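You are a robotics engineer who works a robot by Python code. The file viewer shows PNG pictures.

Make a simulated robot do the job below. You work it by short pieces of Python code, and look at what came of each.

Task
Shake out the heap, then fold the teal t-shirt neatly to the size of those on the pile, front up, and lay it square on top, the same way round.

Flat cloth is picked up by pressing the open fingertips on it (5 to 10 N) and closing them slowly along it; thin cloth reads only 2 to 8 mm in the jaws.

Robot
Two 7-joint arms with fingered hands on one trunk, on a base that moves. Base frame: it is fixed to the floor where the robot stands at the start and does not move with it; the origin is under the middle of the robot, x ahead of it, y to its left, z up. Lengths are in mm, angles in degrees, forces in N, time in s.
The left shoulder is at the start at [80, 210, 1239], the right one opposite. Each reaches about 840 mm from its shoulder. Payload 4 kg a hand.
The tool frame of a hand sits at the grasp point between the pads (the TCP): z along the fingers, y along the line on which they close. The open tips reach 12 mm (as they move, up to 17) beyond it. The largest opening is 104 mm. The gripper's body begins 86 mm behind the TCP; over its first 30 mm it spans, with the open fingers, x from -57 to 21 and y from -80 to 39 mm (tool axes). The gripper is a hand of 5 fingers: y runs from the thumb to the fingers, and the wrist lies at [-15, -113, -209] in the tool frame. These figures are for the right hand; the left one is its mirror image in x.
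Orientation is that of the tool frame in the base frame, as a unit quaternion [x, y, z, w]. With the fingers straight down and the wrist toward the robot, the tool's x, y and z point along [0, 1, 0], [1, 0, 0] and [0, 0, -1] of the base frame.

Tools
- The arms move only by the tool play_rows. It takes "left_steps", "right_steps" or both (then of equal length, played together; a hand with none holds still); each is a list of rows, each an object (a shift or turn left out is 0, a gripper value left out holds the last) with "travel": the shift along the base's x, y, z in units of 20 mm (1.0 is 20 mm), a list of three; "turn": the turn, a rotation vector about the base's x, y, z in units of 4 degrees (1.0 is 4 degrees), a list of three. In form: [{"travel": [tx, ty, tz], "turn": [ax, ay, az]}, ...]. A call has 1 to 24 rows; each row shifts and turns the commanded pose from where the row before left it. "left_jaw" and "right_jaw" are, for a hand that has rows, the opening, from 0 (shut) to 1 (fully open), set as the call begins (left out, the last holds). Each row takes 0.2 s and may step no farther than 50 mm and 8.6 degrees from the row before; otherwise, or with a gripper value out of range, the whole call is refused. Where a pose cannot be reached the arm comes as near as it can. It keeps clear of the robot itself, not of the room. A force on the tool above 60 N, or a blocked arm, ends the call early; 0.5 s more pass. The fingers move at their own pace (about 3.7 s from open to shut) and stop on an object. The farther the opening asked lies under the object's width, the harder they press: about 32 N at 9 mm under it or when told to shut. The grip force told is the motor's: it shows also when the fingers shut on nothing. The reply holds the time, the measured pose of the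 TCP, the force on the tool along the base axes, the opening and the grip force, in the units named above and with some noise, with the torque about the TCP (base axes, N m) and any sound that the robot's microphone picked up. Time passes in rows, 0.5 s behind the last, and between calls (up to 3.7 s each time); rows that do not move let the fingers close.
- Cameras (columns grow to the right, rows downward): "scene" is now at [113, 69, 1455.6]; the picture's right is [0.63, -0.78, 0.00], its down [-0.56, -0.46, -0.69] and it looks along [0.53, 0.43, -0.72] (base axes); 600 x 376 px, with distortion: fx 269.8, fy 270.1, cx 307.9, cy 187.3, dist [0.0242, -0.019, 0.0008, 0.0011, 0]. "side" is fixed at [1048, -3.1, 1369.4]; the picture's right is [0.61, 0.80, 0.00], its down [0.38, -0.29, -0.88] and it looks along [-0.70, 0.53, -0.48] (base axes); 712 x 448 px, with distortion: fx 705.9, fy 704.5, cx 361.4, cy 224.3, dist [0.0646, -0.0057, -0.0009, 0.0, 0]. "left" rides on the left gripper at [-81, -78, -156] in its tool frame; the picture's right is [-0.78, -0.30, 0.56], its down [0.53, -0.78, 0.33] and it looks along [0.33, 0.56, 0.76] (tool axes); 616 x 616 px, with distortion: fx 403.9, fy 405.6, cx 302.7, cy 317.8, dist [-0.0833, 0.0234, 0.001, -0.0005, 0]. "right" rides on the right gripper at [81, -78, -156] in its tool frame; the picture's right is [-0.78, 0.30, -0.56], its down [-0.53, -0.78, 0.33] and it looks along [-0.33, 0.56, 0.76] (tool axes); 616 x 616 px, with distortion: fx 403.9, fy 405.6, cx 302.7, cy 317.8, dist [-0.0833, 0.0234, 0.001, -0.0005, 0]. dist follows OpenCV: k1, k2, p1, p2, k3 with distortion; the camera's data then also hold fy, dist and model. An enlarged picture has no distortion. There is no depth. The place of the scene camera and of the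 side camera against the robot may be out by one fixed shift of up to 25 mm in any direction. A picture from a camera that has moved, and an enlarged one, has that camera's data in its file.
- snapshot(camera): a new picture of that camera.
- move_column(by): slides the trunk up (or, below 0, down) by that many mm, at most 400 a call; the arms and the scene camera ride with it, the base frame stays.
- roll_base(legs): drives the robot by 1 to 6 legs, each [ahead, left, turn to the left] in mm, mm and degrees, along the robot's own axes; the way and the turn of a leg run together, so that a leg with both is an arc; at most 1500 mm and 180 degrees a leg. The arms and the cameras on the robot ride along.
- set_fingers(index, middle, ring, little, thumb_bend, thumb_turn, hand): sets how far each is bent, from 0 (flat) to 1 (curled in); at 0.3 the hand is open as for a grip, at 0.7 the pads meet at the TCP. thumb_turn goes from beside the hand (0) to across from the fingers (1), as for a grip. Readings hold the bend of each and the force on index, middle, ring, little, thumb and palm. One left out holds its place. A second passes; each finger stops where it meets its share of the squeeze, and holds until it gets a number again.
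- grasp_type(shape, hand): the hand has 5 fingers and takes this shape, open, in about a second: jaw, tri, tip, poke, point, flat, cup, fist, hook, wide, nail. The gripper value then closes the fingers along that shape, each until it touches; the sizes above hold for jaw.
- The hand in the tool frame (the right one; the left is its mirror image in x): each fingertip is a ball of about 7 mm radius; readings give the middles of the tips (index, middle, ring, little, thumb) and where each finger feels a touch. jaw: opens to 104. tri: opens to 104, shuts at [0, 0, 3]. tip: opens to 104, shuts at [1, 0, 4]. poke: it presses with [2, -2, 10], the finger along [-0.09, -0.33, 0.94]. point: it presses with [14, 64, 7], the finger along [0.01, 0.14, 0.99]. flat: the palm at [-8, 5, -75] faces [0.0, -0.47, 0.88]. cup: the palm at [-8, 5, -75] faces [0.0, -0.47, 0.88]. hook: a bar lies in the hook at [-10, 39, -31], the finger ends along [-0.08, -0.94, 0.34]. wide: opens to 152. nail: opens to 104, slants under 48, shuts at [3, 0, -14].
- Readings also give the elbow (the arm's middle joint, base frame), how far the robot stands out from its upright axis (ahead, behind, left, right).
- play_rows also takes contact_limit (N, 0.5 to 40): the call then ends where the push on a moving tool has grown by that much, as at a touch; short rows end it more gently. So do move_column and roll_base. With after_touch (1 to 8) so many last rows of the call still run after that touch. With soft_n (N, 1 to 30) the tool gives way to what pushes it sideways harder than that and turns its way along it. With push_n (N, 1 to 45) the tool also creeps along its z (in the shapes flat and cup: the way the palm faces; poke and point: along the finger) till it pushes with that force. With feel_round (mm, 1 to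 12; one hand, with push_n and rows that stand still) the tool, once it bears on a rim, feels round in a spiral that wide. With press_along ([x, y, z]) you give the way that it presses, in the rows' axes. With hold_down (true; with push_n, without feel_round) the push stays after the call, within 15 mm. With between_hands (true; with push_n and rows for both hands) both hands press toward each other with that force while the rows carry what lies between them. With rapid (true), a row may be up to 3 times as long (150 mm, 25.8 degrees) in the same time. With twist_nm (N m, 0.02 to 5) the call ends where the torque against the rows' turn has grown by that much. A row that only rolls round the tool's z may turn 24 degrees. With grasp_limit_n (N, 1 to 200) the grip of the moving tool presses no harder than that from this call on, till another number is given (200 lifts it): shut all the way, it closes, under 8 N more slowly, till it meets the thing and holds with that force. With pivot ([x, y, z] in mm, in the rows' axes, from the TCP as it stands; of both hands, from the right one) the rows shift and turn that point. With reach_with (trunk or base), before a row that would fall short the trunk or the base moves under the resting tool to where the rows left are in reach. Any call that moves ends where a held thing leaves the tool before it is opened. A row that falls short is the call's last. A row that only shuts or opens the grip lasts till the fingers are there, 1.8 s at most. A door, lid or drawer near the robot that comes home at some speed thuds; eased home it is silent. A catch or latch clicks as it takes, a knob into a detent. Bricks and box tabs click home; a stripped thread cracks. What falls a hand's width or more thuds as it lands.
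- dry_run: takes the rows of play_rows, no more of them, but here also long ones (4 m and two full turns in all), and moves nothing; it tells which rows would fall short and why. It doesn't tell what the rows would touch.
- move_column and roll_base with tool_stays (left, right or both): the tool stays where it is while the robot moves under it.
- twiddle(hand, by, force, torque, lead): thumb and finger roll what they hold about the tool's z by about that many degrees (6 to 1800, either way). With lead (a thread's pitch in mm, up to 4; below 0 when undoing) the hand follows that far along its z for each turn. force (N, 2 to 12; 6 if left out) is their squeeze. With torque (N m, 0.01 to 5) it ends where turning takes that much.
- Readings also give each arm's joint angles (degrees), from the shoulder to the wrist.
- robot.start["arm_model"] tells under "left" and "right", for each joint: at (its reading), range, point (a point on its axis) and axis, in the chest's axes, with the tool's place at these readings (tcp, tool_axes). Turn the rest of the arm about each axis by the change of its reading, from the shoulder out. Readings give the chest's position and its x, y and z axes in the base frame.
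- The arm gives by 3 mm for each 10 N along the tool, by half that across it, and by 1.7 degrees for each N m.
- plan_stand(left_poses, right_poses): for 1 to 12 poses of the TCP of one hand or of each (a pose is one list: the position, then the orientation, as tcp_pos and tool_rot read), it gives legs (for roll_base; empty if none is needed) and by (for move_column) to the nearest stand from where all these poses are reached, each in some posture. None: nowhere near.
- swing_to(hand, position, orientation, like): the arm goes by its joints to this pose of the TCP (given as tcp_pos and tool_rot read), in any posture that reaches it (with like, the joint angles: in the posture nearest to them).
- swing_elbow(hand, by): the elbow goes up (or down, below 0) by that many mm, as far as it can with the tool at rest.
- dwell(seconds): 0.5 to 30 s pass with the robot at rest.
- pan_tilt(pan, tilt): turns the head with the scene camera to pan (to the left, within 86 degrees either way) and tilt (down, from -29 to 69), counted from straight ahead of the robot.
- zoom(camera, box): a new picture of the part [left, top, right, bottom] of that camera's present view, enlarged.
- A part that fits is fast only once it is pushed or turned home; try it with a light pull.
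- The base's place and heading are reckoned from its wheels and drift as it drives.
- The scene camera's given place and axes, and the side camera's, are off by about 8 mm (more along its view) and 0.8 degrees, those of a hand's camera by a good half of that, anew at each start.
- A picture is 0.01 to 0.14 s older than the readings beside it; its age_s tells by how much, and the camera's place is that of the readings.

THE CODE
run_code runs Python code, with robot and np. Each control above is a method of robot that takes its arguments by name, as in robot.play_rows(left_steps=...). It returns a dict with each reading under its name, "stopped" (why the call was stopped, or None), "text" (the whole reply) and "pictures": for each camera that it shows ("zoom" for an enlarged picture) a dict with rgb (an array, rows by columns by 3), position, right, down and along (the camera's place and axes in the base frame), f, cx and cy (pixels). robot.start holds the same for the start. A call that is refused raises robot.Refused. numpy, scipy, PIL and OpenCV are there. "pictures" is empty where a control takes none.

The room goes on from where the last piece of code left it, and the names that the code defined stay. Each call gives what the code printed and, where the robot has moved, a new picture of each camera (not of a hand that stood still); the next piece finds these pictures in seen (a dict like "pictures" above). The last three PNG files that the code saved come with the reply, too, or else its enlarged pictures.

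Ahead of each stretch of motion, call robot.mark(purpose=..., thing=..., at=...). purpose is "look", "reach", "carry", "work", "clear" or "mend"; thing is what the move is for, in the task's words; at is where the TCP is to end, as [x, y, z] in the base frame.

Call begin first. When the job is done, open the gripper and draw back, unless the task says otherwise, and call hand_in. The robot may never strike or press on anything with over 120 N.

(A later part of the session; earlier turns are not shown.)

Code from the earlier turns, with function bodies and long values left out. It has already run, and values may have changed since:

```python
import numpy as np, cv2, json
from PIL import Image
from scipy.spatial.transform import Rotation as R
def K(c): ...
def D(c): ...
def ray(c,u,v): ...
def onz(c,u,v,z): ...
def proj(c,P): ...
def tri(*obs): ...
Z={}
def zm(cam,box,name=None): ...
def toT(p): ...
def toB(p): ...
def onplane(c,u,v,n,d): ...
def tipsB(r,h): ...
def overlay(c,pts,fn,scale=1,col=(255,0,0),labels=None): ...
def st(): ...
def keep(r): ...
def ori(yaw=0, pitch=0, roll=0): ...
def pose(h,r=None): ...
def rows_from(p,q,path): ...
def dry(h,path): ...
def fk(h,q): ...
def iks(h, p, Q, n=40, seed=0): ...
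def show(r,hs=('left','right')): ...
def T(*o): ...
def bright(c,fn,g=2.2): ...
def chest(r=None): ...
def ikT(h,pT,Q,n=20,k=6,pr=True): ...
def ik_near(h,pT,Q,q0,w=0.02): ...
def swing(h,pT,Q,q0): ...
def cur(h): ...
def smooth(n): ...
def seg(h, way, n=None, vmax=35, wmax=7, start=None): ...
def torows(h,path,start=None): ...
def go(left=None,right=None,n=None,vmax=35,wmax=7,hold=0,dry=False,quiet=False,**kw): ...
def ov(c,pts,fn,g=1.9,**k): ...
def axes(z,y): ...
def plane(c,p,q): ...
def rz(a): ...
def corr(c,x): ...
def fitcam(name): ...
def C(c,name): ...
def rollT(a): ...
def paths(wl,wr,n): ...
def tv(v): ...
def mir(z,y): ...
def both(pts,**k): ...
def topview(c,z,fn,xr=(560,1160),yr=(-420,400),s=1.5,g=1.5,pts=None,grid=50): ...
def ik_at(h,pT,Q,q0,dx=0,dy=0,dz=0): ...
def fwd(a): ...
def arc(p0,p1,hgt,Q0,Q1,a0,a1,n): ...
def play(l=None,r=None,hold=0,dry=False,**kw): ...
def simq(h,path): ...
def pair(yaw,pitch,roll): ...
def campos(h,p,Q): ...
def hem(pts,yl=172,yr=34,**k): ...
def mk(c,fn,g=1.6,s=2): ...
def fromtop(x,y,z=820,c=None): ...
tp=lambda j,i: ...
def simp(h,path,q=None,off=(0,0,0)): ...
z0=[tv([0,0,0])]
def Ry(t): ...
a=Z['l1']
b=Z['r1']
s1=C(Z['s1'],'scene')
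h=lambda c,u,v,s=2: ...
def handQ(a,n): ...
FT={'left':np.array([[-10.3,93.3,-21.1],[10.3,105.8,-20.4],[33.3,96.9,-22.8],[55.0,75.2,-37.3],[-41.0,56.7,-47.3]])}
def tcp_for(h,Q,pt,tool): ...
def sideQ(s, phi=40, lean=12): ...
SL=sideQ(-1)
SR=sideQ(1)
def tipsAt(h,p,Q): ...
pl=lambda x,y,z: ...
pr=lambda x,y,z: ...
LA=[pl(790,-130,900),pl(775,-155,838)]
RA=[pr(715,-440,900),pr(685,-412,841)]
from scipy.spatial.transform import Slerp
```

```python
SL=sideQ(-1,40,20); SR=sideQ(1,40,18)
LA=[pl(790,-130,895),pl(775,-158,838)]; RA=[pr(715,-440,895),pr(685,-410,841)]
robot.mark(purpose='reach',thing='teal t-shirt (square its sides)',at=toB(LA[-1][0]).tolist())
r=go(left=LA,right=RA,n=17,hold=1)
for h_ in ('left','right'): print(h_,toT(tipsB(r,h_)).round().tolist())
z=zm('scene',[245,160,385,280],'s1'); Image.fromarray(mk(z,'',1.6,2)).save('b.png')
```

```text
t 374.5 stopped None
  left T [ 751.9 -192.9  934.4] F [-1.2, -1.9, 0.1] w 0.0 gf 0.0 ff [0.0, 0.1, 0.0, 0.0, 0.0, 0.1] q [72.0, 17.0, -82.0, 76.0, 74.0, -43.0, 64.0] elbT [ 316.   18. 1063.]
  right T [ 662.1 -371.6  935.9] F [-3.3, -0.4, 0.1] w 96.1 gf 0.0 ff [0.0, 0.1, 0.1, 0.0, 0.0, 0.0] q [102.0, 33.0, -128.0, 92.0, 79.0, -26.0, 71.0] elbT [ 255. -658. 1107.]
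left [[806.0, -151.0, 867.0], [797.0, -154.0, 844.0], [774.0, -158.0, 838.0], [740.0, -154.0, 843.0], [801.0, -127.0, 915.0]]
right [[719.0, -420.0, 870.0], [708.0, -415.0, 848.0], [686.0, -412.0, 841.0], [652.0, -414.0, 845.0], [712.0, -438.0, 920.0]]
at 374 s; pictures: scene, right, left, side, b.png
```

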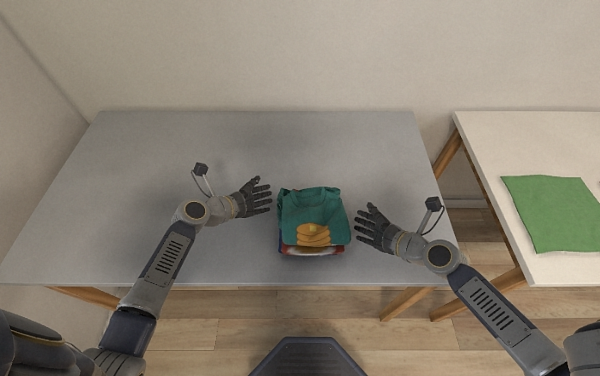

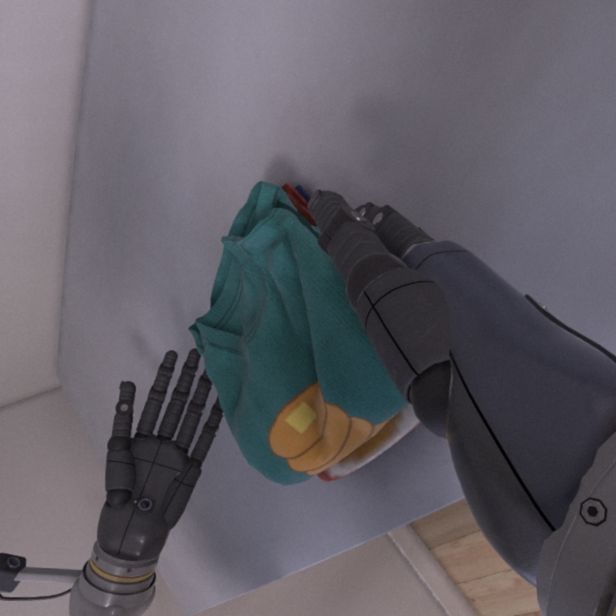

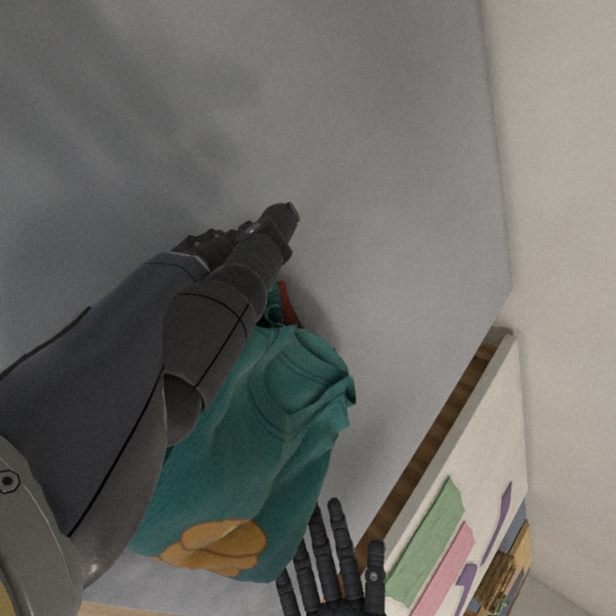

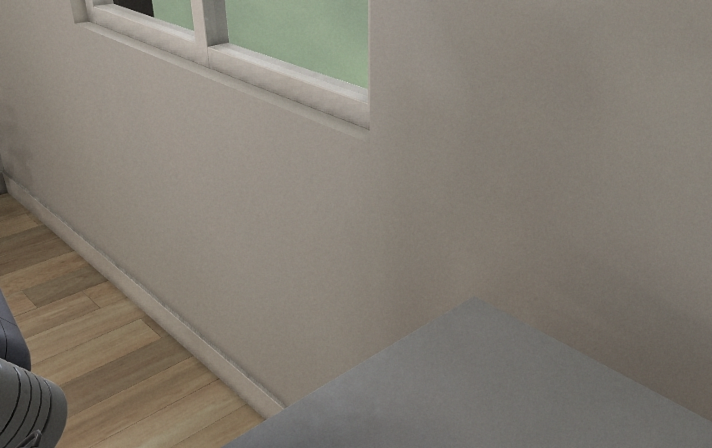

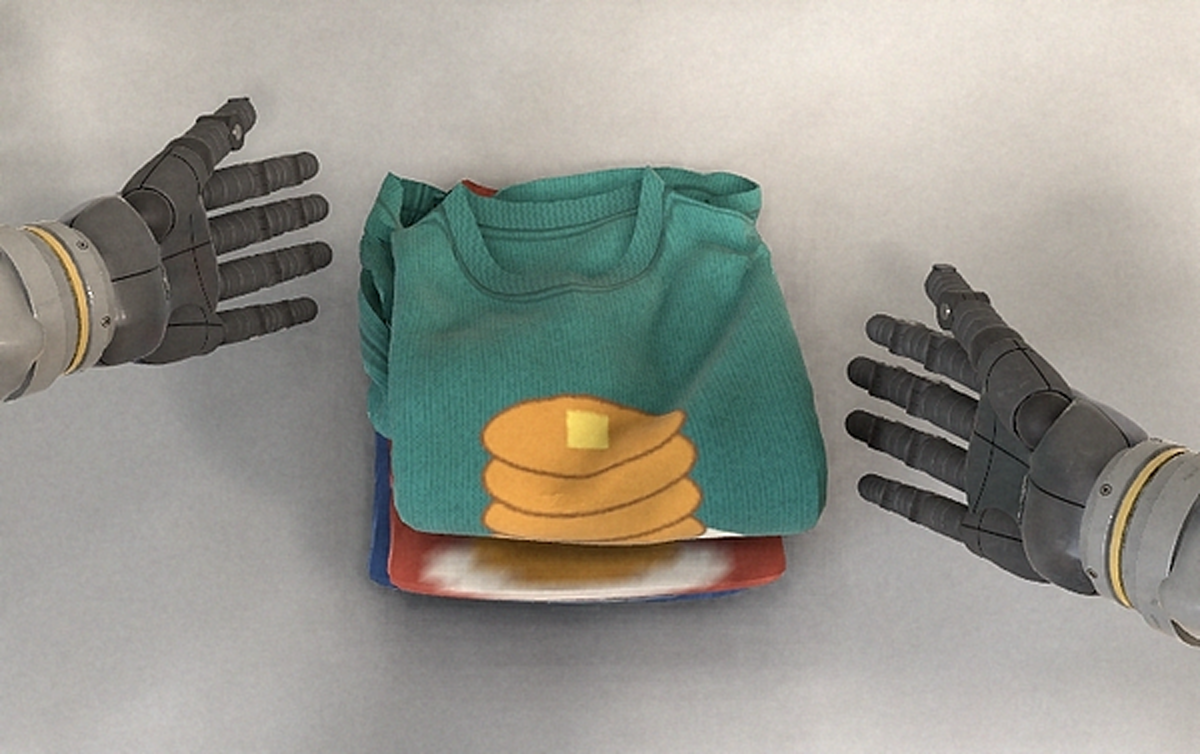

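```python
s1=C(Z['s1'],'scene'); cl=seen['left']; cr=seen['right']
print('butter',T((cr,302,417),(s1,587/2,430/2)))
print('print R top corner',T((cr,316,384),(s1,681/2,411/2)))
print('print L',T((cr,271,437),(s1,481/2,437/2)))
print('print low L',T((cr,313,474),(s1,490/2,532/2)))
robot.mark(purpose='work',thing='teal t-shirt (square its sides)',at=toB(pl(775,-197,837)[0]).tolist())
r=go(left=[pl(775,-197,837)],right=[pr(685,-374,841)],n=8,hold=1)
for h_ in ('left','right'): print(h_,toT(tipsB(r,h_)).round().tolist())
z=zm('scene',[255,170,370,275],'s1'); Image.fromarray(mk(z,'',1.6,2)).save('b.png')
topview(C(z,'scene'),848,'c.png',xr=(560,900),yr=(-430,-140),s=3,g=1.5,grid=25)
```

```text
butter ([663.7, -287.8, 879.4], [1.2, 1.2])
print R top corner ([670.5, -327.6, 885.8], [0.5, 0.5])
print L ([666.0, -241.9, 877.3], [3.3, 3.3])
print low L ([625.1, -246.6, 868.9], [2.1, 2.1])
t 377.4 stopped None
  left T [ 752.9 -232.   933.1] F [-1.0, -1.7, -1.5] w 0.0 gf 0.1 ff [0.0, 0.0, 0.1, 0.0, 0.0, 0.1] q [66.0, 16.0, -82.0, 77.0, 69.0, -38.0, 69.0] elbT [ 322.   10. 1060.]
  right T [ 662.9 -336.2  936.3] F [-3.7, 0.1, 2.8] w 96.1 gf 0.1 ff [0.0, 0.0, 0.0, 0.1, 0.0, 0.0] q [93.0, 35.0, -130.0, 93.0, 67.0, -18.0, 88.0] elbT [ 284. -670. 1110.]
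left [[807.0, -190.0, 866.0], [799.0, -192.0, 843.0], [777.0, -196.0, 837.0], [742.0, -193.0, 841.0], [802.0, -166.0, 915.0]]
right [[719.0, -385.0, 870.0], [710.0, -379.0, 847.0], [686.0, -376.0, 841.0], [652.0, -377.0, 845.0], [712.0, -402.0, 920.0]]
at 377 s; pictures: scene, right, left, side, b.png, c.png
```

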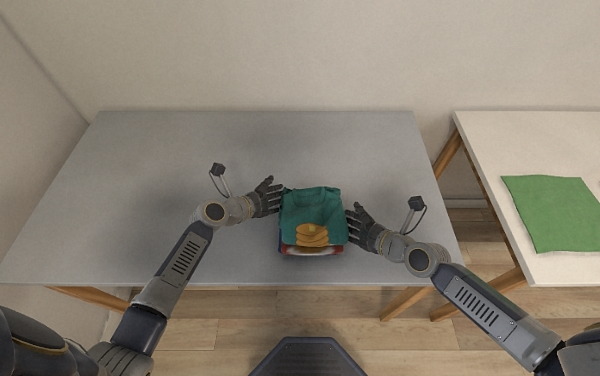

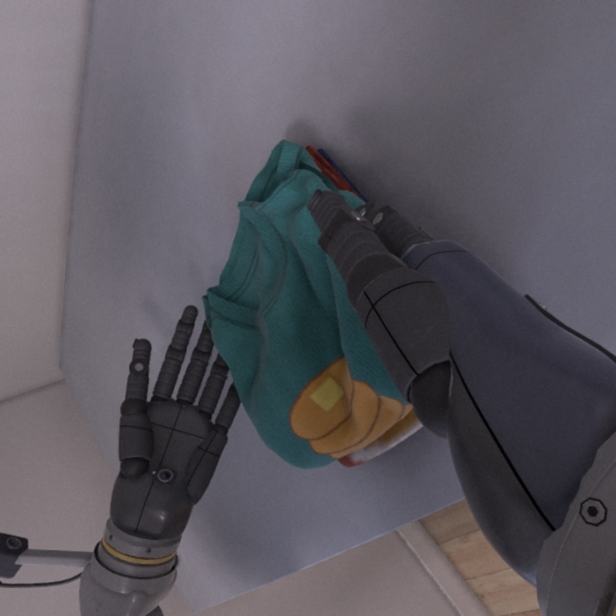

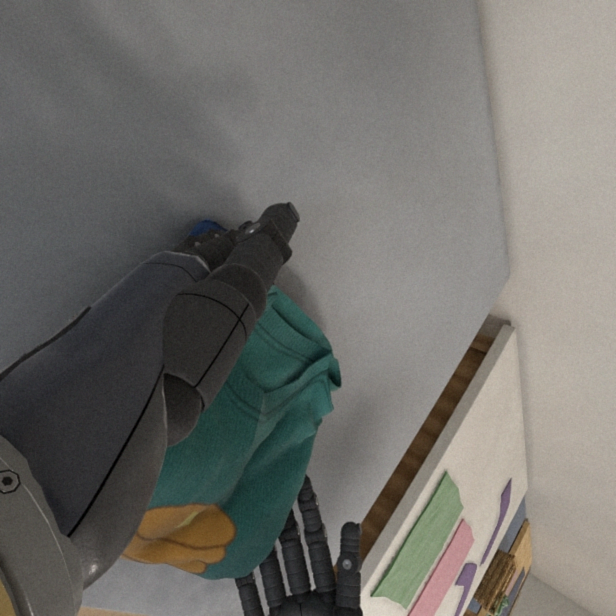

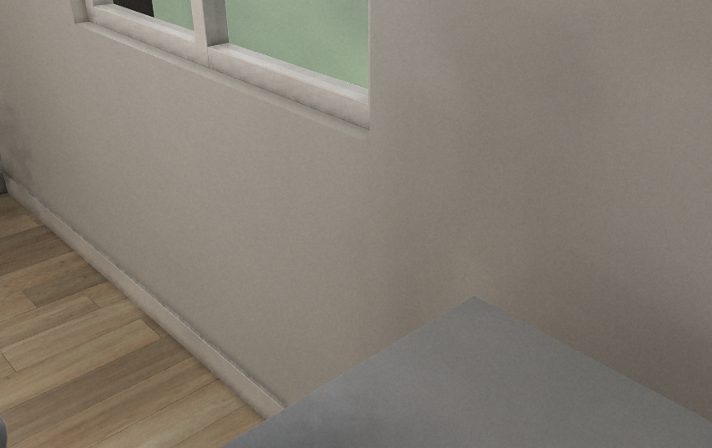

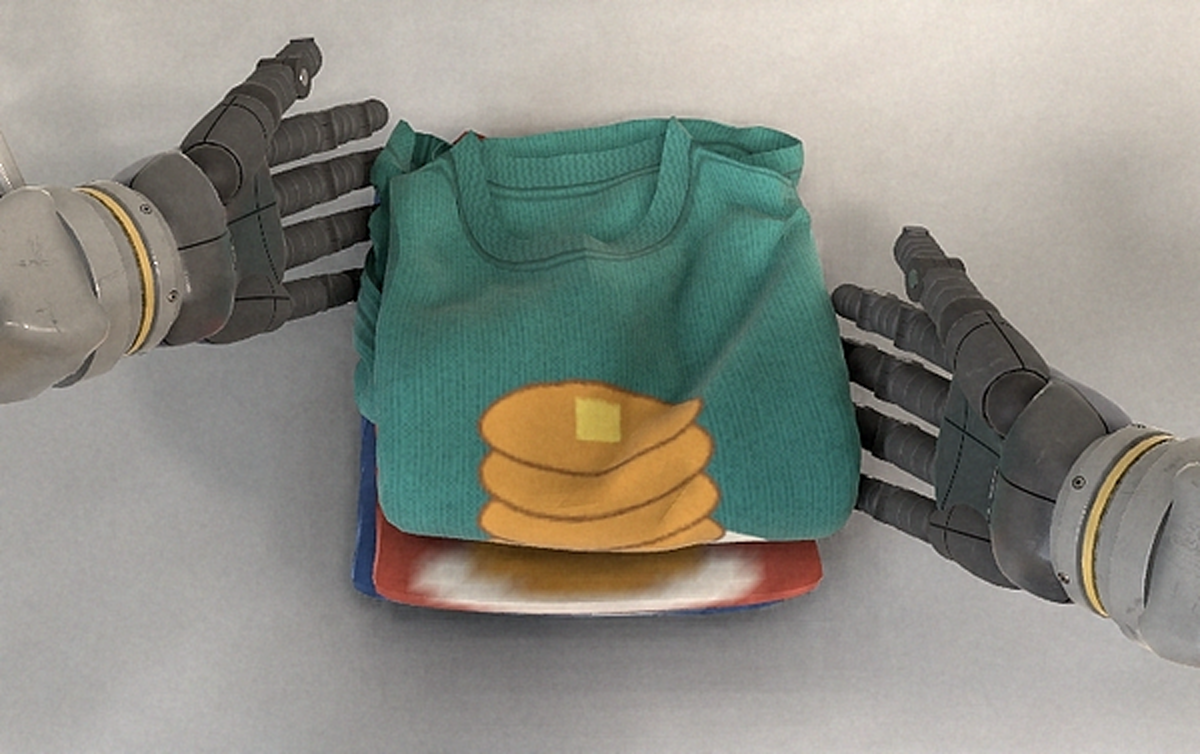

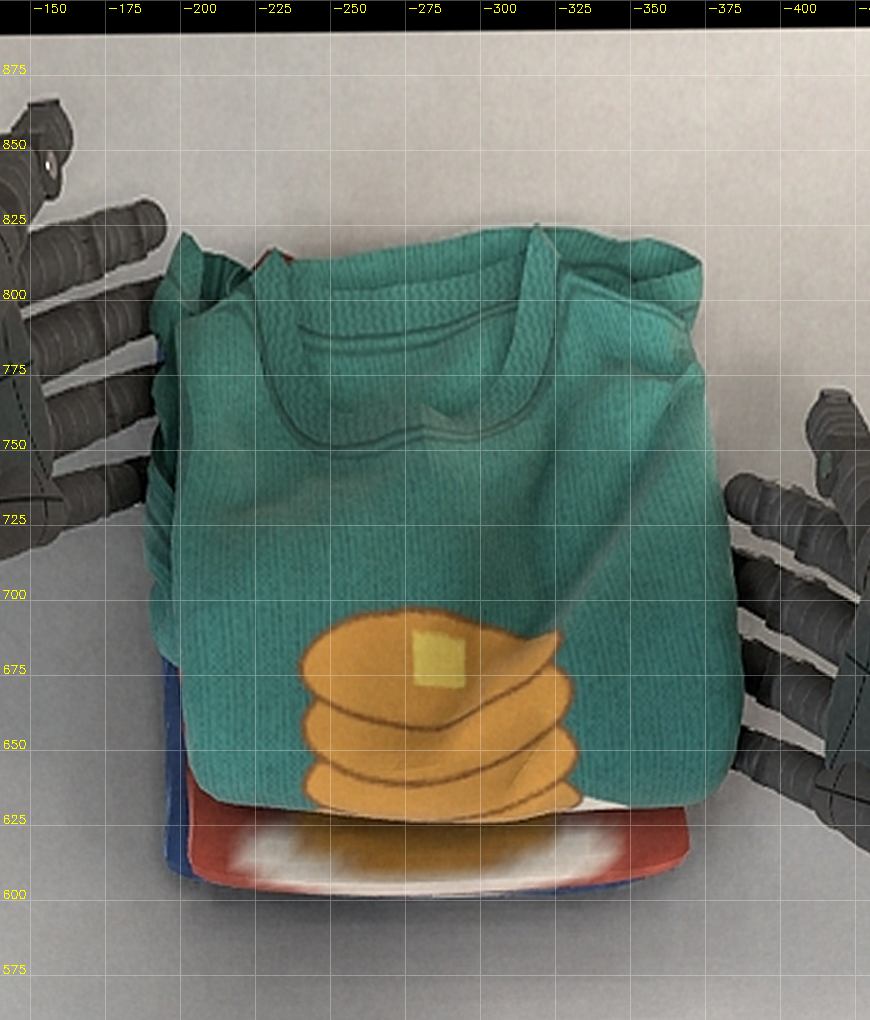

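```python
SL=sideQ(-1,40,14); SR=sideQ(1,40,10)
r=go(left=[pl(775,-197,841),pl(775,-203,843)],right=[pr(685,-374,850),pr(685,-364,853)],n=5,hold=1)
for h_ in ('left','right'): print(h_,toT(tipsB(r,h_)).round().tolist())
z=zm('scene',[255,170,370,275],'s1')
topview(C(z,'scene'),858,'c.png',xr=(560,900),yr=(-430,-140),s=3,g=1.5,grid=25)
# palm-down poses
def downQ(s,yaw,tilt=8,roll=0):  # s=+1 right; yaw: fingers turned inward; tilt: fingers down
    y=np.radians(yaw*s); t=np.radians(tilt)
    a=np.array([np.cos(y)*np.cos(t),np.sin(y)*np.cos(t),-np.sin(t)])
    return handQ(a,[0,0,-1])
PALM={'right':np.array([-8,5,-75.]),'left':np.array([8,5,-75.])}
for yaw in (35,50,65):
  for h_,s in (('left',-1),('right',1)):
    Qd=downQ(s,yaw); p=tcp_for(h_,Qd,[680,-284-s*20,852],FT[h_][1])
    print(yaw,h_,tipsAt(h_,p,Qd),'palm',(p+toT(Qd.apply(PALM[h_]))).round(),'cam',campos(h_,p,Qd).round(),'wrist',(p+toT(Qd.apply([-15*s,-113,-209]))).round())
    simp(h_,[(p,Qd)],q=[60,35,-95,80,20,-10,0])
```

```text
t 378.9 stopped None
  left T [ 752.4 -247.6  935.5] F [-2.2, -1.7, -2.2] w 0.0 gf 0.0 ff [0.1, 0.0, 0.1, 0.0, 0.0, 0.1] q [62.0, 16.0, -82.0, 81.0, 54.0, -38.0, 82.0] elbT [ 328.   11. 1061.]
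  right T [ 662.9 -312.5  942. ] F [-3.3, -0.6, 0.5] w 96.1 gf 0.0 ff [0.1, 0.0, 0.0, 0.0, 0.0, 0.0] q [96.0, 28.0, -130.0, 98.0, 36.0, -29.0, 109.0] elbT [ 277. -639. 1091.]
left [[807.0, -199.0, 873.0], [798.0, -199.0, 851.0], [776.0, -200.0, 844.0], [742.0, -198.0, 849.0], [802.0, -180.0, 924.0]]
right [[719.0, -369.0, 883.0], [709.0, -367.0, 859.0], [686.0, -364.0, 853.0], [652.0, -366.0, 858.0], [712.0, -380.0, 935.0]]
35 left [[658.0, -274.0, 848.0], [680.0, -264.0, 852.0], [686.0, -240.0, 851.0], [677.0, -208.0, 857.0], [605.0, -274.0, 860.0]] palm [ 586. -201.  869.] cam [ 448. -213.  916.] wrist [ 461. -105.  954.]
   left [ 598. -219.  796.] [93.0, 30.0, -147.0, 82.0, -63.0, -10.0, 89.0] 1.9 [ 290.   93. 1101.]
35 right [[658.0, -294.0, 848.0], [680.0, -304.0, 852.0], [686.0, -328.0, 851.0], [677.0, -360.0, 857.0], [605.0, -294.0, 860.0]] palm [ 586. -367.  869.] cam [ 448. -355.  916.] wrist [ 461. -463.  954.]
   right [ 598. -349.  796.] [94.0, 31.0, -147.0, 83.0, -60.0, -9.0, 85.0] 2.2 [ 286. -658. 1099.]
50 left [[657.0, -268.0, 848.0], [680.0, -264.0, 852.0], [692.0, -242.0, 851.0], [692.0, -209.0, 857.0], [605.0, -255.0, 860.0]] palm [ 605. -179.  869.] cam [ 469. -155.  916.] wrist [510. -54. 954.]
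   left [ 613. -200.  796.] [105.0, 24.0, -134.0, 77.0, 93.0, -24.0, -88.0] 0.5 [ 261.   55. 1083.]
50 right [[657.0, -300.0, 848.0], [680.0, -304.0, 852.0], [692.0, -326.0, 851.0], [692.0, -359.0, 857.0], [605.0, -313.0, 860.0]] palm [ 605. -389.  869.] cam [ 469. -413.  916.] wrist [ 510. -514.  954.]
   right [ 613. -368.  796.] [105.0, 25.0, -134.0, 77.0, 93.0, -25.0, -87.0] 0.5 [ 260. -621. 1082.]
65 left [[656.0, -262.0, 848.0], [680.0, -264.0, 852.0], [697.0, -246.0, 851.0], [706.0, -214.0, 857.0], [610.0, -236.0, 860.0]] palm [ 630. -162.  869.] cam [ 505. -104.  916.] wrist [570. -17. 954.]
   left [ 632. -185.  796.] [89.0, 16.0, -101.0, 67.0, 83.0, -53.0, -98.0] 0.2 [ 291.   13. 1063.]
65 right [[656.0, -306.0, 848.0], [680.0, -304.0, 852.0], [697.0, -322.0, 851.0], [706.0, -354.0, 857.0], [610.0, -332.0, 860.0]] palm [ 630. -406.  869.] cam [ 505. -464.  916.] wrist [ 570. -551.  954.]
   right [ 632. -383.  796.] [89.0, 16.0, -100.0, 67.0, 83.0, -53.0, -98.0] 0.2 [ 291. -578. 1062.]
at 379 s; pictures: scene, right, left, side, c.png
```

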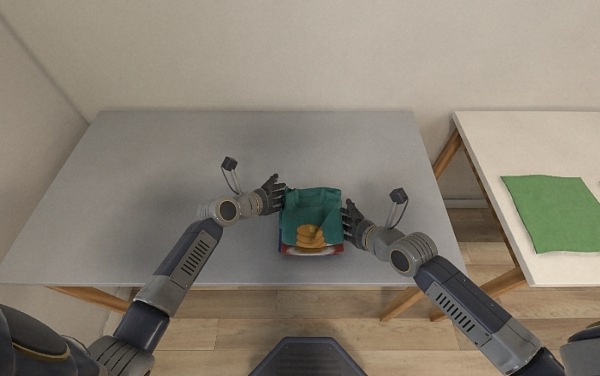

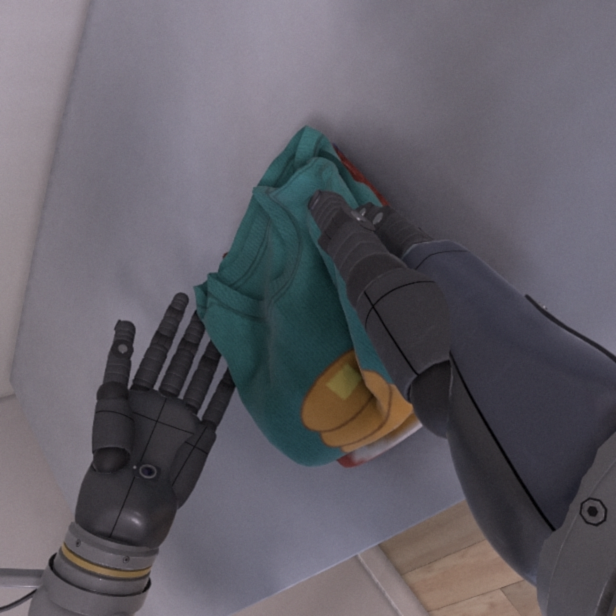

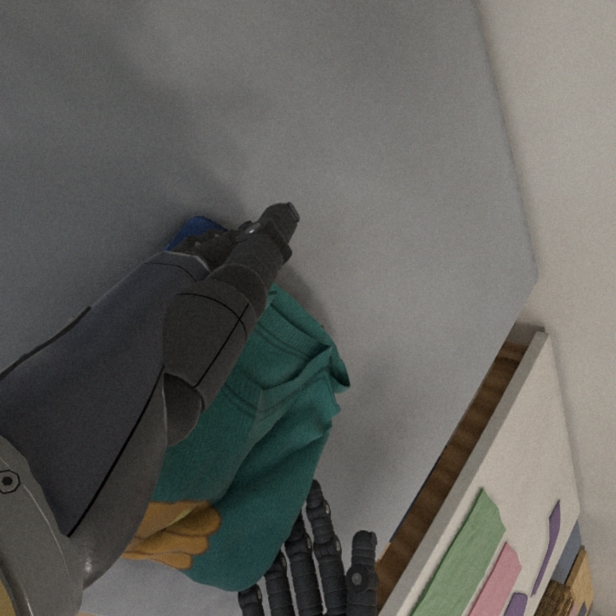

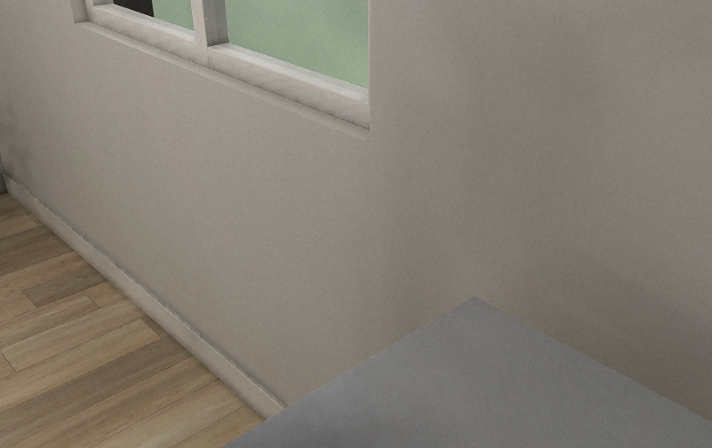

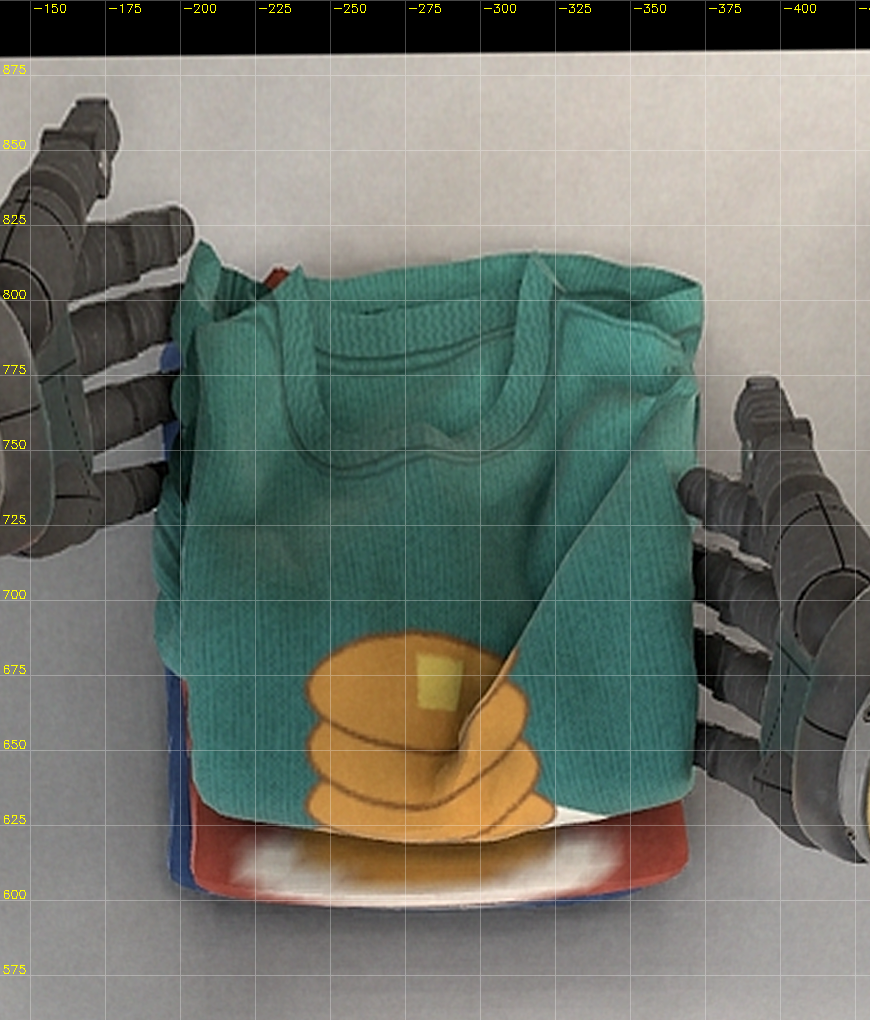

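```python
def palm_now(h):
    p,Q=cur(h); return p+toT(Q.apply(PALM[h])),Q
def via(h,keys,k=5):
    # keys: [(palm point, Q)], interpolated about the palm
    p0,Q0=palm_now(h); out=[]
    for p1,Q1 in keys:
        sl=Slerp([0,1],R.concatenate([Q0,Q1])); p1=np.array(p1,float)
        for t in np.linspace(0,1,k+1)[1:]:
            Q=sl(t); out.append((tcp_for(h,Q,p0+(p1-p0)*t,PALM[h]),Q))
        p0,Q0=p1,Q1
    return out
pR,qR=palm_now('right'); pL,qL=palm_now('left'); print(pR,pL)
Qd=downQ(1,82,3)
WR=via('right',[(pR+[0,-35,8],qR)],2)
p0=pR+[0,-35,8]
def via2(h,p0,Q0,p1,Q1,k,bump=0):
    sl=Slerp([0,1],R.concatenate([Q0,Q1])); p1=np.array(p1,float)
    return [(tcp_for(h,sl(t),p0+(p1-p0)*t**1.8+[0,0,bump*np.sin(np.pi*t)],PALM[h]),sl(t)) for t in np.linspace(0,1,k+1)[1:]]
WR+=via2('right',p0,qR,[628,-340,925],Qd,8,45)
print(np.degrees((Qd*qR.inv()).magnitude()))
for p,Q in WR:
    t_=np.array(tipsAt('right',p,Q)); print(t_[[0,1,3,4]].tolist(),campos('right',p,Q).round())
simp('right',WR[::2]+[WR[-1],(tcp_for('right',Qd,[636,-335,850],PALM['right']),Qd),(tcp_for('right',Qd,[755,-332,850],PALM['right']),Qd)])
print(tipsAt('right',tcp_for('right',Qd,[636,-335,850],PALM['right']),Qd))
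WL=[(cur('left')[0]+[0,35,8],qL),(cur('left')[0]+[-20,110,70],qL)]
go(left=WL,right=WR,n=22,dry=True)
```

```text
[ 636.93568298 -383.19658593  948.10333809] [ 726.75244951 -176.52908752  937.42173127]
150.59606472199525
[[717.0, -383.0, 887.0], [709.0, -384.0, 864.0], [652.0, -384.0, 862.0], [712.0, -398.0, 939.0]] [ 634. -458. 1087.]
[[717.0, -400.0, 891.0], [709.0, -402.0, 868.0], [652.0, -402.0, 866.0], [712.0, -416.0, 943.0]] [ 634. -475. 1091.]
[[725.0, -387.0, 924.0], [723.0, -392.0, 901.0], [669.0, -404.0, 887.0], [711.0, -399.0, 976.0]] [ 613. -462. 1109.]
[[727.0, -368.0, 954.0], [731.0, -375.0, 932.0], [685.0, -400.0, 908.0], [703.0, -379.0, 1002.0]] [ 589. -450. 1118.]
[[721.0, -346.0, 976.0], [731.0, -354.0, 956.0], [699.0, -389.0, 927.0], [689.0, -357.0, 1019.0]] [ 566. -441. 1116.]
[[708.0, -321.0, 988.0], [725.0, -328.0, 972.0], [707.0, -372.0, 940.0], [670.0, -335.0, 1023.0]] [ 546. -436. 1101.]
[[690.0, -297.0, 986.0], [711.0, -301.0, 975.0], [711.0, -351.0, 947.0], [648.0, -316.0, 1014.0]] [ 530. -434. 1076.]
[[669.0, -273.0, 972.0], [692.0, -274.0, 967.0], [708.0, -325.0, 946.0], [625.0, -299.0, 993.0]] [ 521. -434. 1042.]
[[646.0, -253.0, 947.0], [670.0, -249.0, 947.0], [699.0, -297.0, 937.0], [605.0, -286.0, 961.0]] [ 519. -436. 1003.]
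[[624.0, -236.0, 914.0], [646.0, -227.0, 918.0], [686.0, -268.0, 921.0], [588.0, -275.0, 922.0]] [ 525. -436.  963.]
   right [ 663. -330.  946.] [95.0, 31.0, -128.0, 99.0, 40.0, -29.0, 108.0] 0.0 [ 279. -655. 1098.]
   right [ 649. -342.  963.] [85.0, 46.0, -130.0, 100.0, 44.0, -13.0, 101.0] 0.1 [ 314. -717. 1149.]
   right [ 626. -334.  968.] [72.0, 58.0, -135.0, 97.0, 32.0, 8.0, 91.0] 0.0 [ 376. -747. 1203.]
   right [ 613. -328.  938.] [62.0, 61.0, -135.0, 88.0, 16.0, 22.0, 77.0] 0.0 [ 422. -737. 1216.]
   right [ 617. -320.  884.] [51.0, 59.0, -133.0, 76.0, 2.0, 29.0, 58.0] 0.0 [ 465. -707. 1207.]
   right [ 624. -312.  855.] [44.0, 58.0, -131.0, 71.0, -5.0, 30.0, 49.0] 0.0 [ 485. -685. 1199.]
   right [ 632. -307.  780.] [36.0, 46.0, -126.0, 49.0, -4.0, 39.0, 43.0] 0.1 [ 480. -637. 1149.]
   right [ 751. -304.  780.] [1.0, 45.0, -114.0, 2.0, 7.0, 63.0, 50.0] 5.5 [ 528. -516. 1145.]
[[632.0, -231.0, 839.0], [654.0, -222.0, 843.0], [676.0, -234.0, 842.0], [694.0, -263.0, 846.0], [596.0, -270.0, 847.0]]
['every row is in reach']
at 379 s; pictures: scene, side
```

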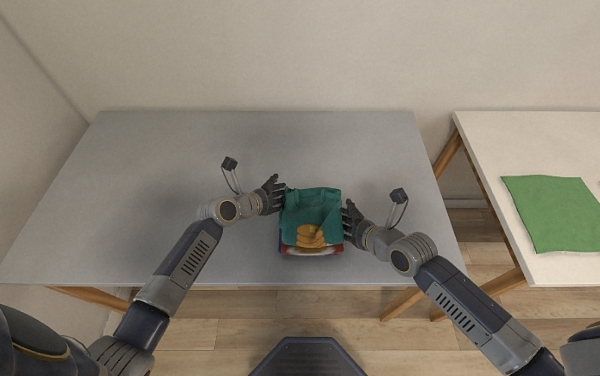

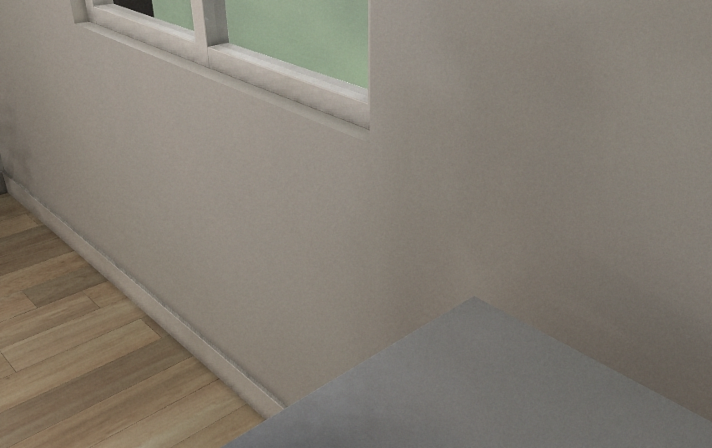

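```python
robot.mark(purpose='reach',thing='teal t-shirt (pat the fold flat)',at=toB(WR[-1][0]).tolist())
r=go(left=WL,right=WR,n=24)
for h_ in ('left','right'): print(h_,toT(tipsB(r,h_)).round().tolist())
z=zm('scene',[245,160,385,280],'s1'); Image.fromarray(mk(z,'',1.6,2)).save('b.png')
topview(C(z,'scene'),858,'c.png',xr=(560,900),yr=(-430,-140),s=3,g=1.5,grid=25)
```

```text
t 384.3 stopped None
  left T [ 732.3 -137.1 1005.8] F [-3.6, -3.7, -3.6] w 0.0 gf 0.1 ff [0.0, 0.0, 0.0, 0.0, 0.1, 0.0] q [87.0, 22.0, -87.0, 94.0, 64.0, -57.0, 76.0] elbT [ 295.   39. 1071.]
  right T [ 623.7 -311.7  854.9] F [-2.5, 0.6, 2.0] w 96.1 gf 0.1 ff [0.1, 0.1, 0.1, 0.1, 0.1, 0.0] q [45.0, 58.0, -132.0, 71.0, -4.0, 31.0, 48.0] elbT [ 483. -684. 1201.]
left [[787.0, -88.0, 944.0], [778.0, -88.0, 921.0], [756.0, -90.0, 914.0], [722.0, -88.0, 919.0], [782.0, -70.0, 995.0]]
right [[622.0, -235.0, 918.0], [646.0, -226.0, 919.0], [667.0, -238.0, 918.0], [686.0, -267.0, 920.0], [587.0, -275.0, 922.0]]
at 384 s; pictures: scene, right, left, side, b.png, c.png
```

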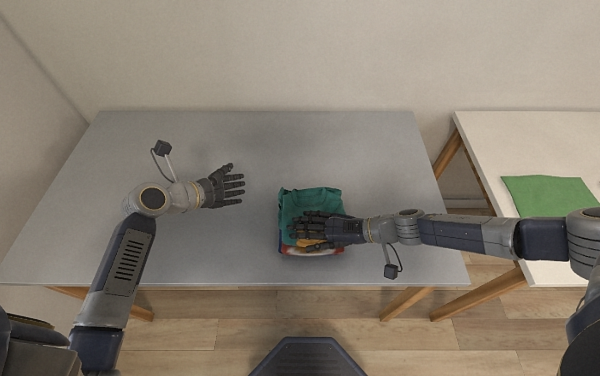

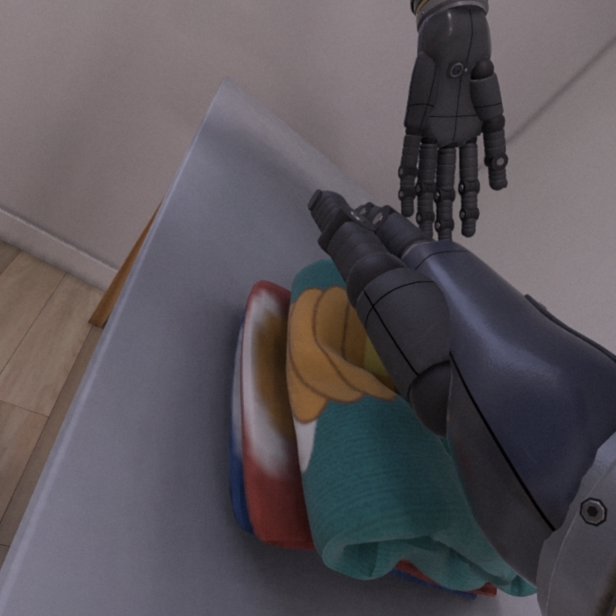

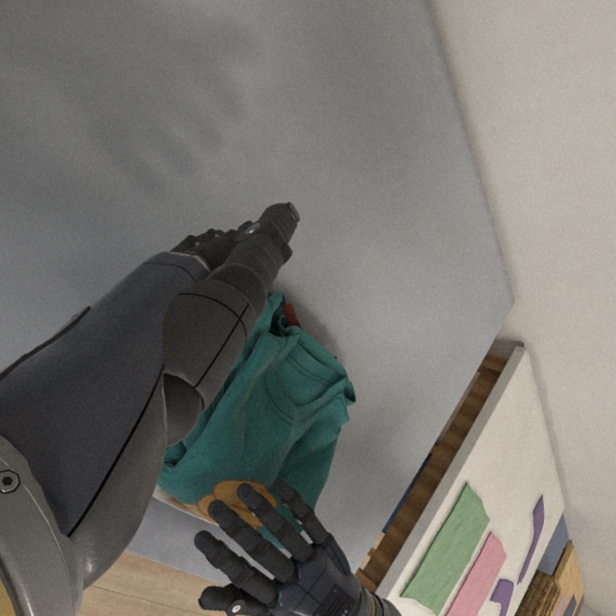

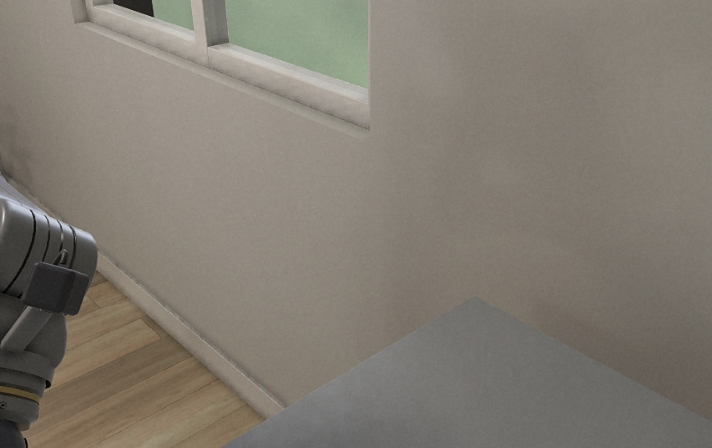

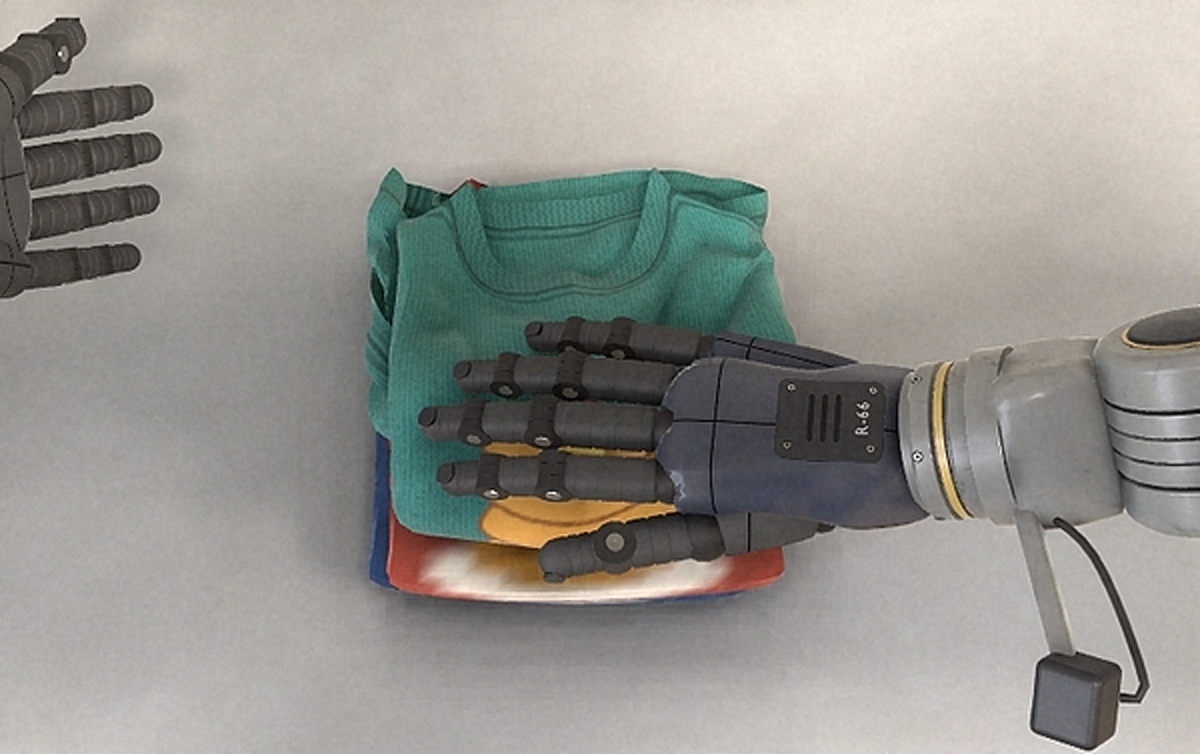

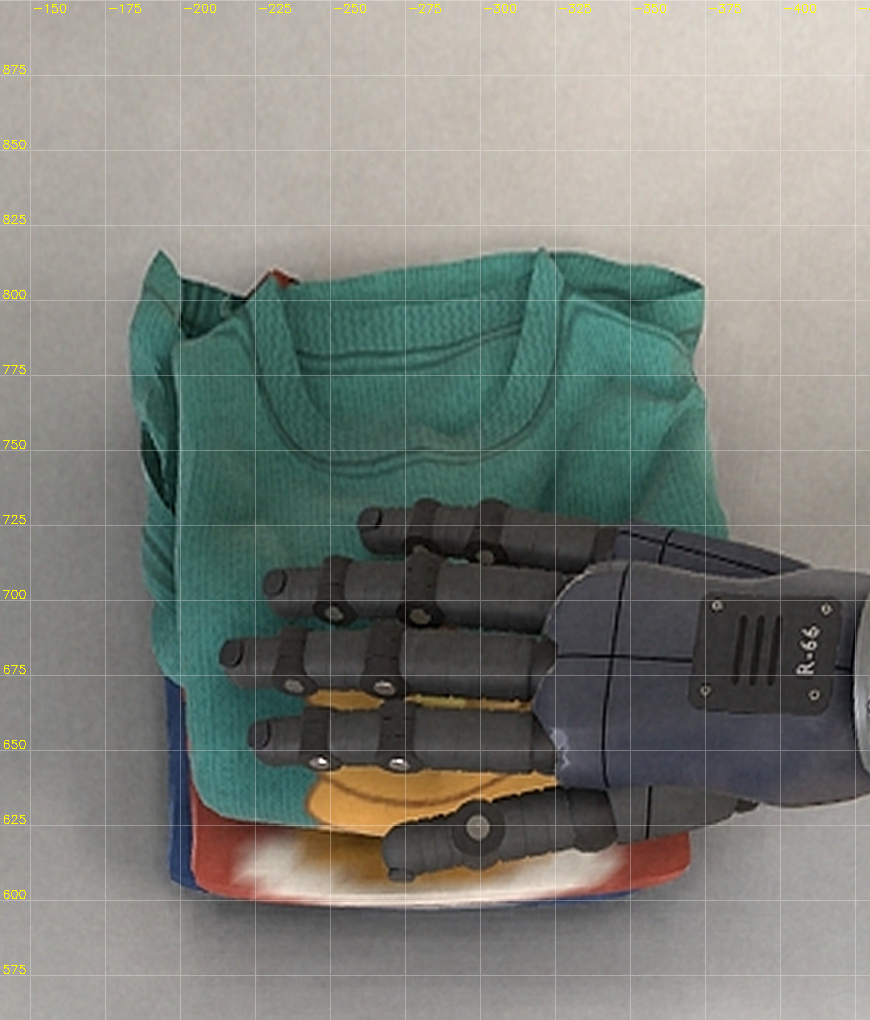

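```python
pp=lambda x,y,z,Q=None:(tcp_for('right',Qd if Q is None else Q,[x,y,z],PALM['right']),Qd if Q is None else Q)
robot.mark(purpose='work',thing='teal t-shirt (pat the fold flat)',at=toB(pp(634,-326,848)[0]).tolist())
r=go(right=[pp(630,-336,900),pp(634,-326,875),pp(634,-326,843)],n=12,hold=2,contact_limit=25)
print(toT(tipsB(r,'right')).round().tolist(),palm_now('right')[0].round())
z=zm('scene',[245,160,385,280],'s1'); Image.fromarray(mk(z,'',1.6,2)).save('b.png')
```

```text
t 388.5 stopped None
  right T [ 628.9 -297.1  775.5] F [1.6, -2.3, 8.1] w 0.0 gf 0.0 ff [0.0, 0.0, 0.0, 0.0, 0.0, 0.0] q [35.0, 44.0, -125.0, 48.0, -4.0, 39.0, 41.0] elbT [ 477. -629. 1144.]
[[628.0, -219.0, 840.0], [651.0, -213.0, 839.0], [670.0, -224.0, 839.0], [690.0, -253.0, 841.0], [592.0, -261.0, 842.0]] [ 633. -326.  845.]
at 389 s; pictures: scene, right, side, b.png
```

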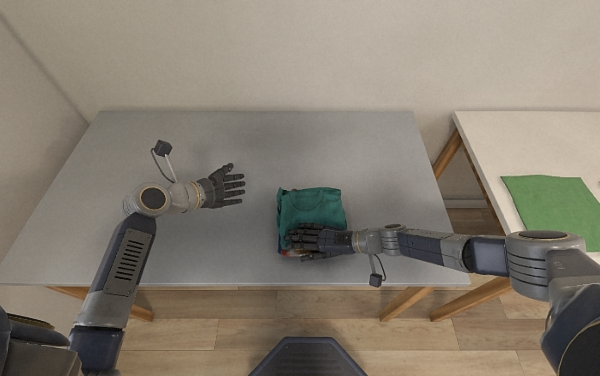

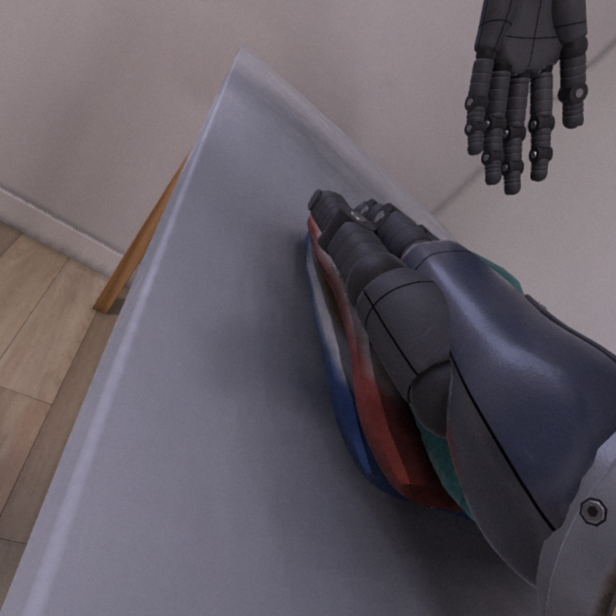

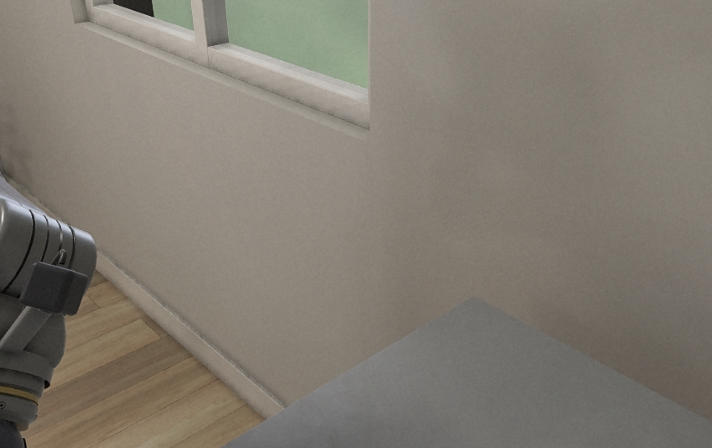

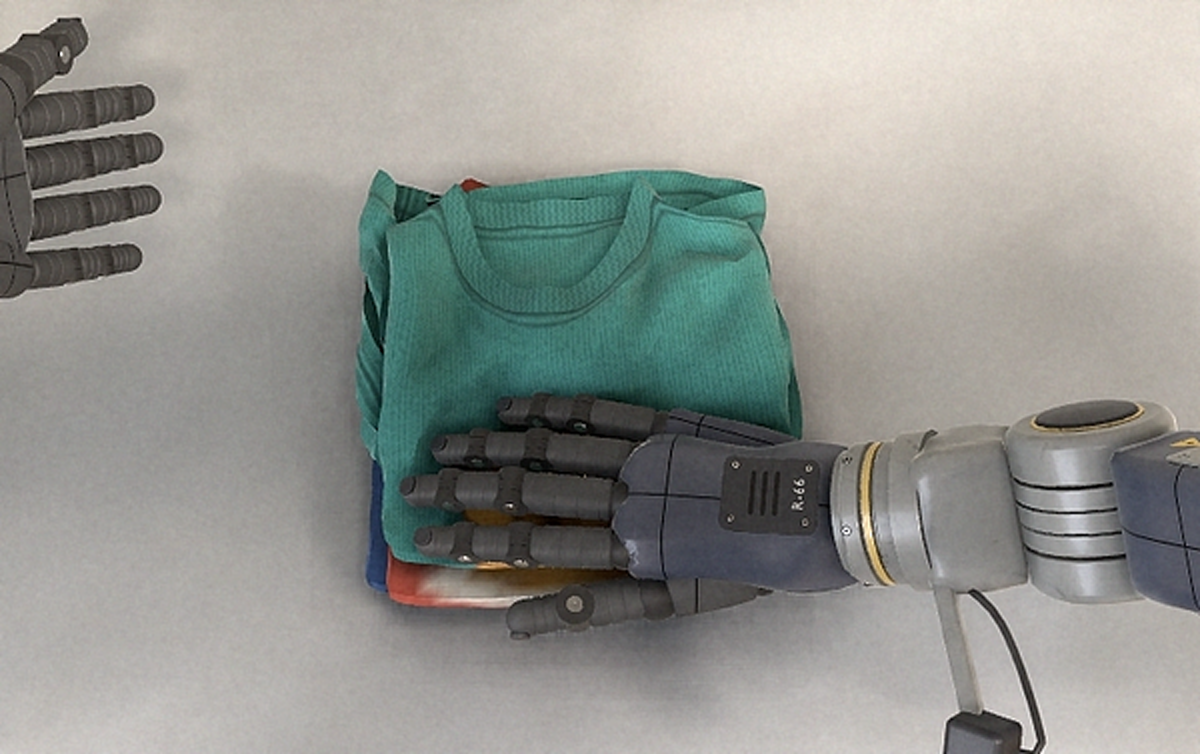

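```python
r=keep(robot.play_rows(right_steps=z0*8,push_n=22)); show(r,('right',)); print(toT(tipsB(r,'right')).round().tolist(),palm_now('right')[0].round())
Qe=downQ(1,58,4)
r=go(right=[pp(634,-326,880),pp(660,-335,915,downQ(1,70,4))],n=5,hold=2)
z=zm('scene',[245,160,385,280],'s1'); Image.fromarray(mk(z,'',1.6,2)).save('b.png')
b=zm('right',[180,220,576,616],'r1'); Image.fromarray(mk(b,'',2.0,1.6)).save('a.png')
```

```text
t 391.4 stopped None
  right T [ 629.4 -296.6  763.7] F [0.2, -0.7, 20.0] w 0.0 gf 0.1 ff [0.0, 0.0, 0.0, 0.0, 0.1, 0.0] q [33.0, 41.0, -122.0, 42.0, -4.0, 44.0, 38.0] elbT [ 472. -616. 1132.]
[[627.0, -221.0, 828.0], [650.0, -214.0, 830.0], [671.0, -226.0, 832.0], [690.0, -254.0, 832.0], [593.0, -262.0, 831.0]] [ 632. -327.  833.]
t 393.2 stopped None
  right T [ 661.6 -310.1  835.4] F [-1.6, -2.1, 0.9] w 96.1 gf 0.0 ff [0.0, 0.0, 0.1, 0.0, 0.1, 0.0] q [43.0, 54.0, -128.0, 69.0, -2.0, 20.0, 51.0] elbT [ 478. -673. 1184.]
at 393 s; pictures: scene, right, side, b.png, a.png
```

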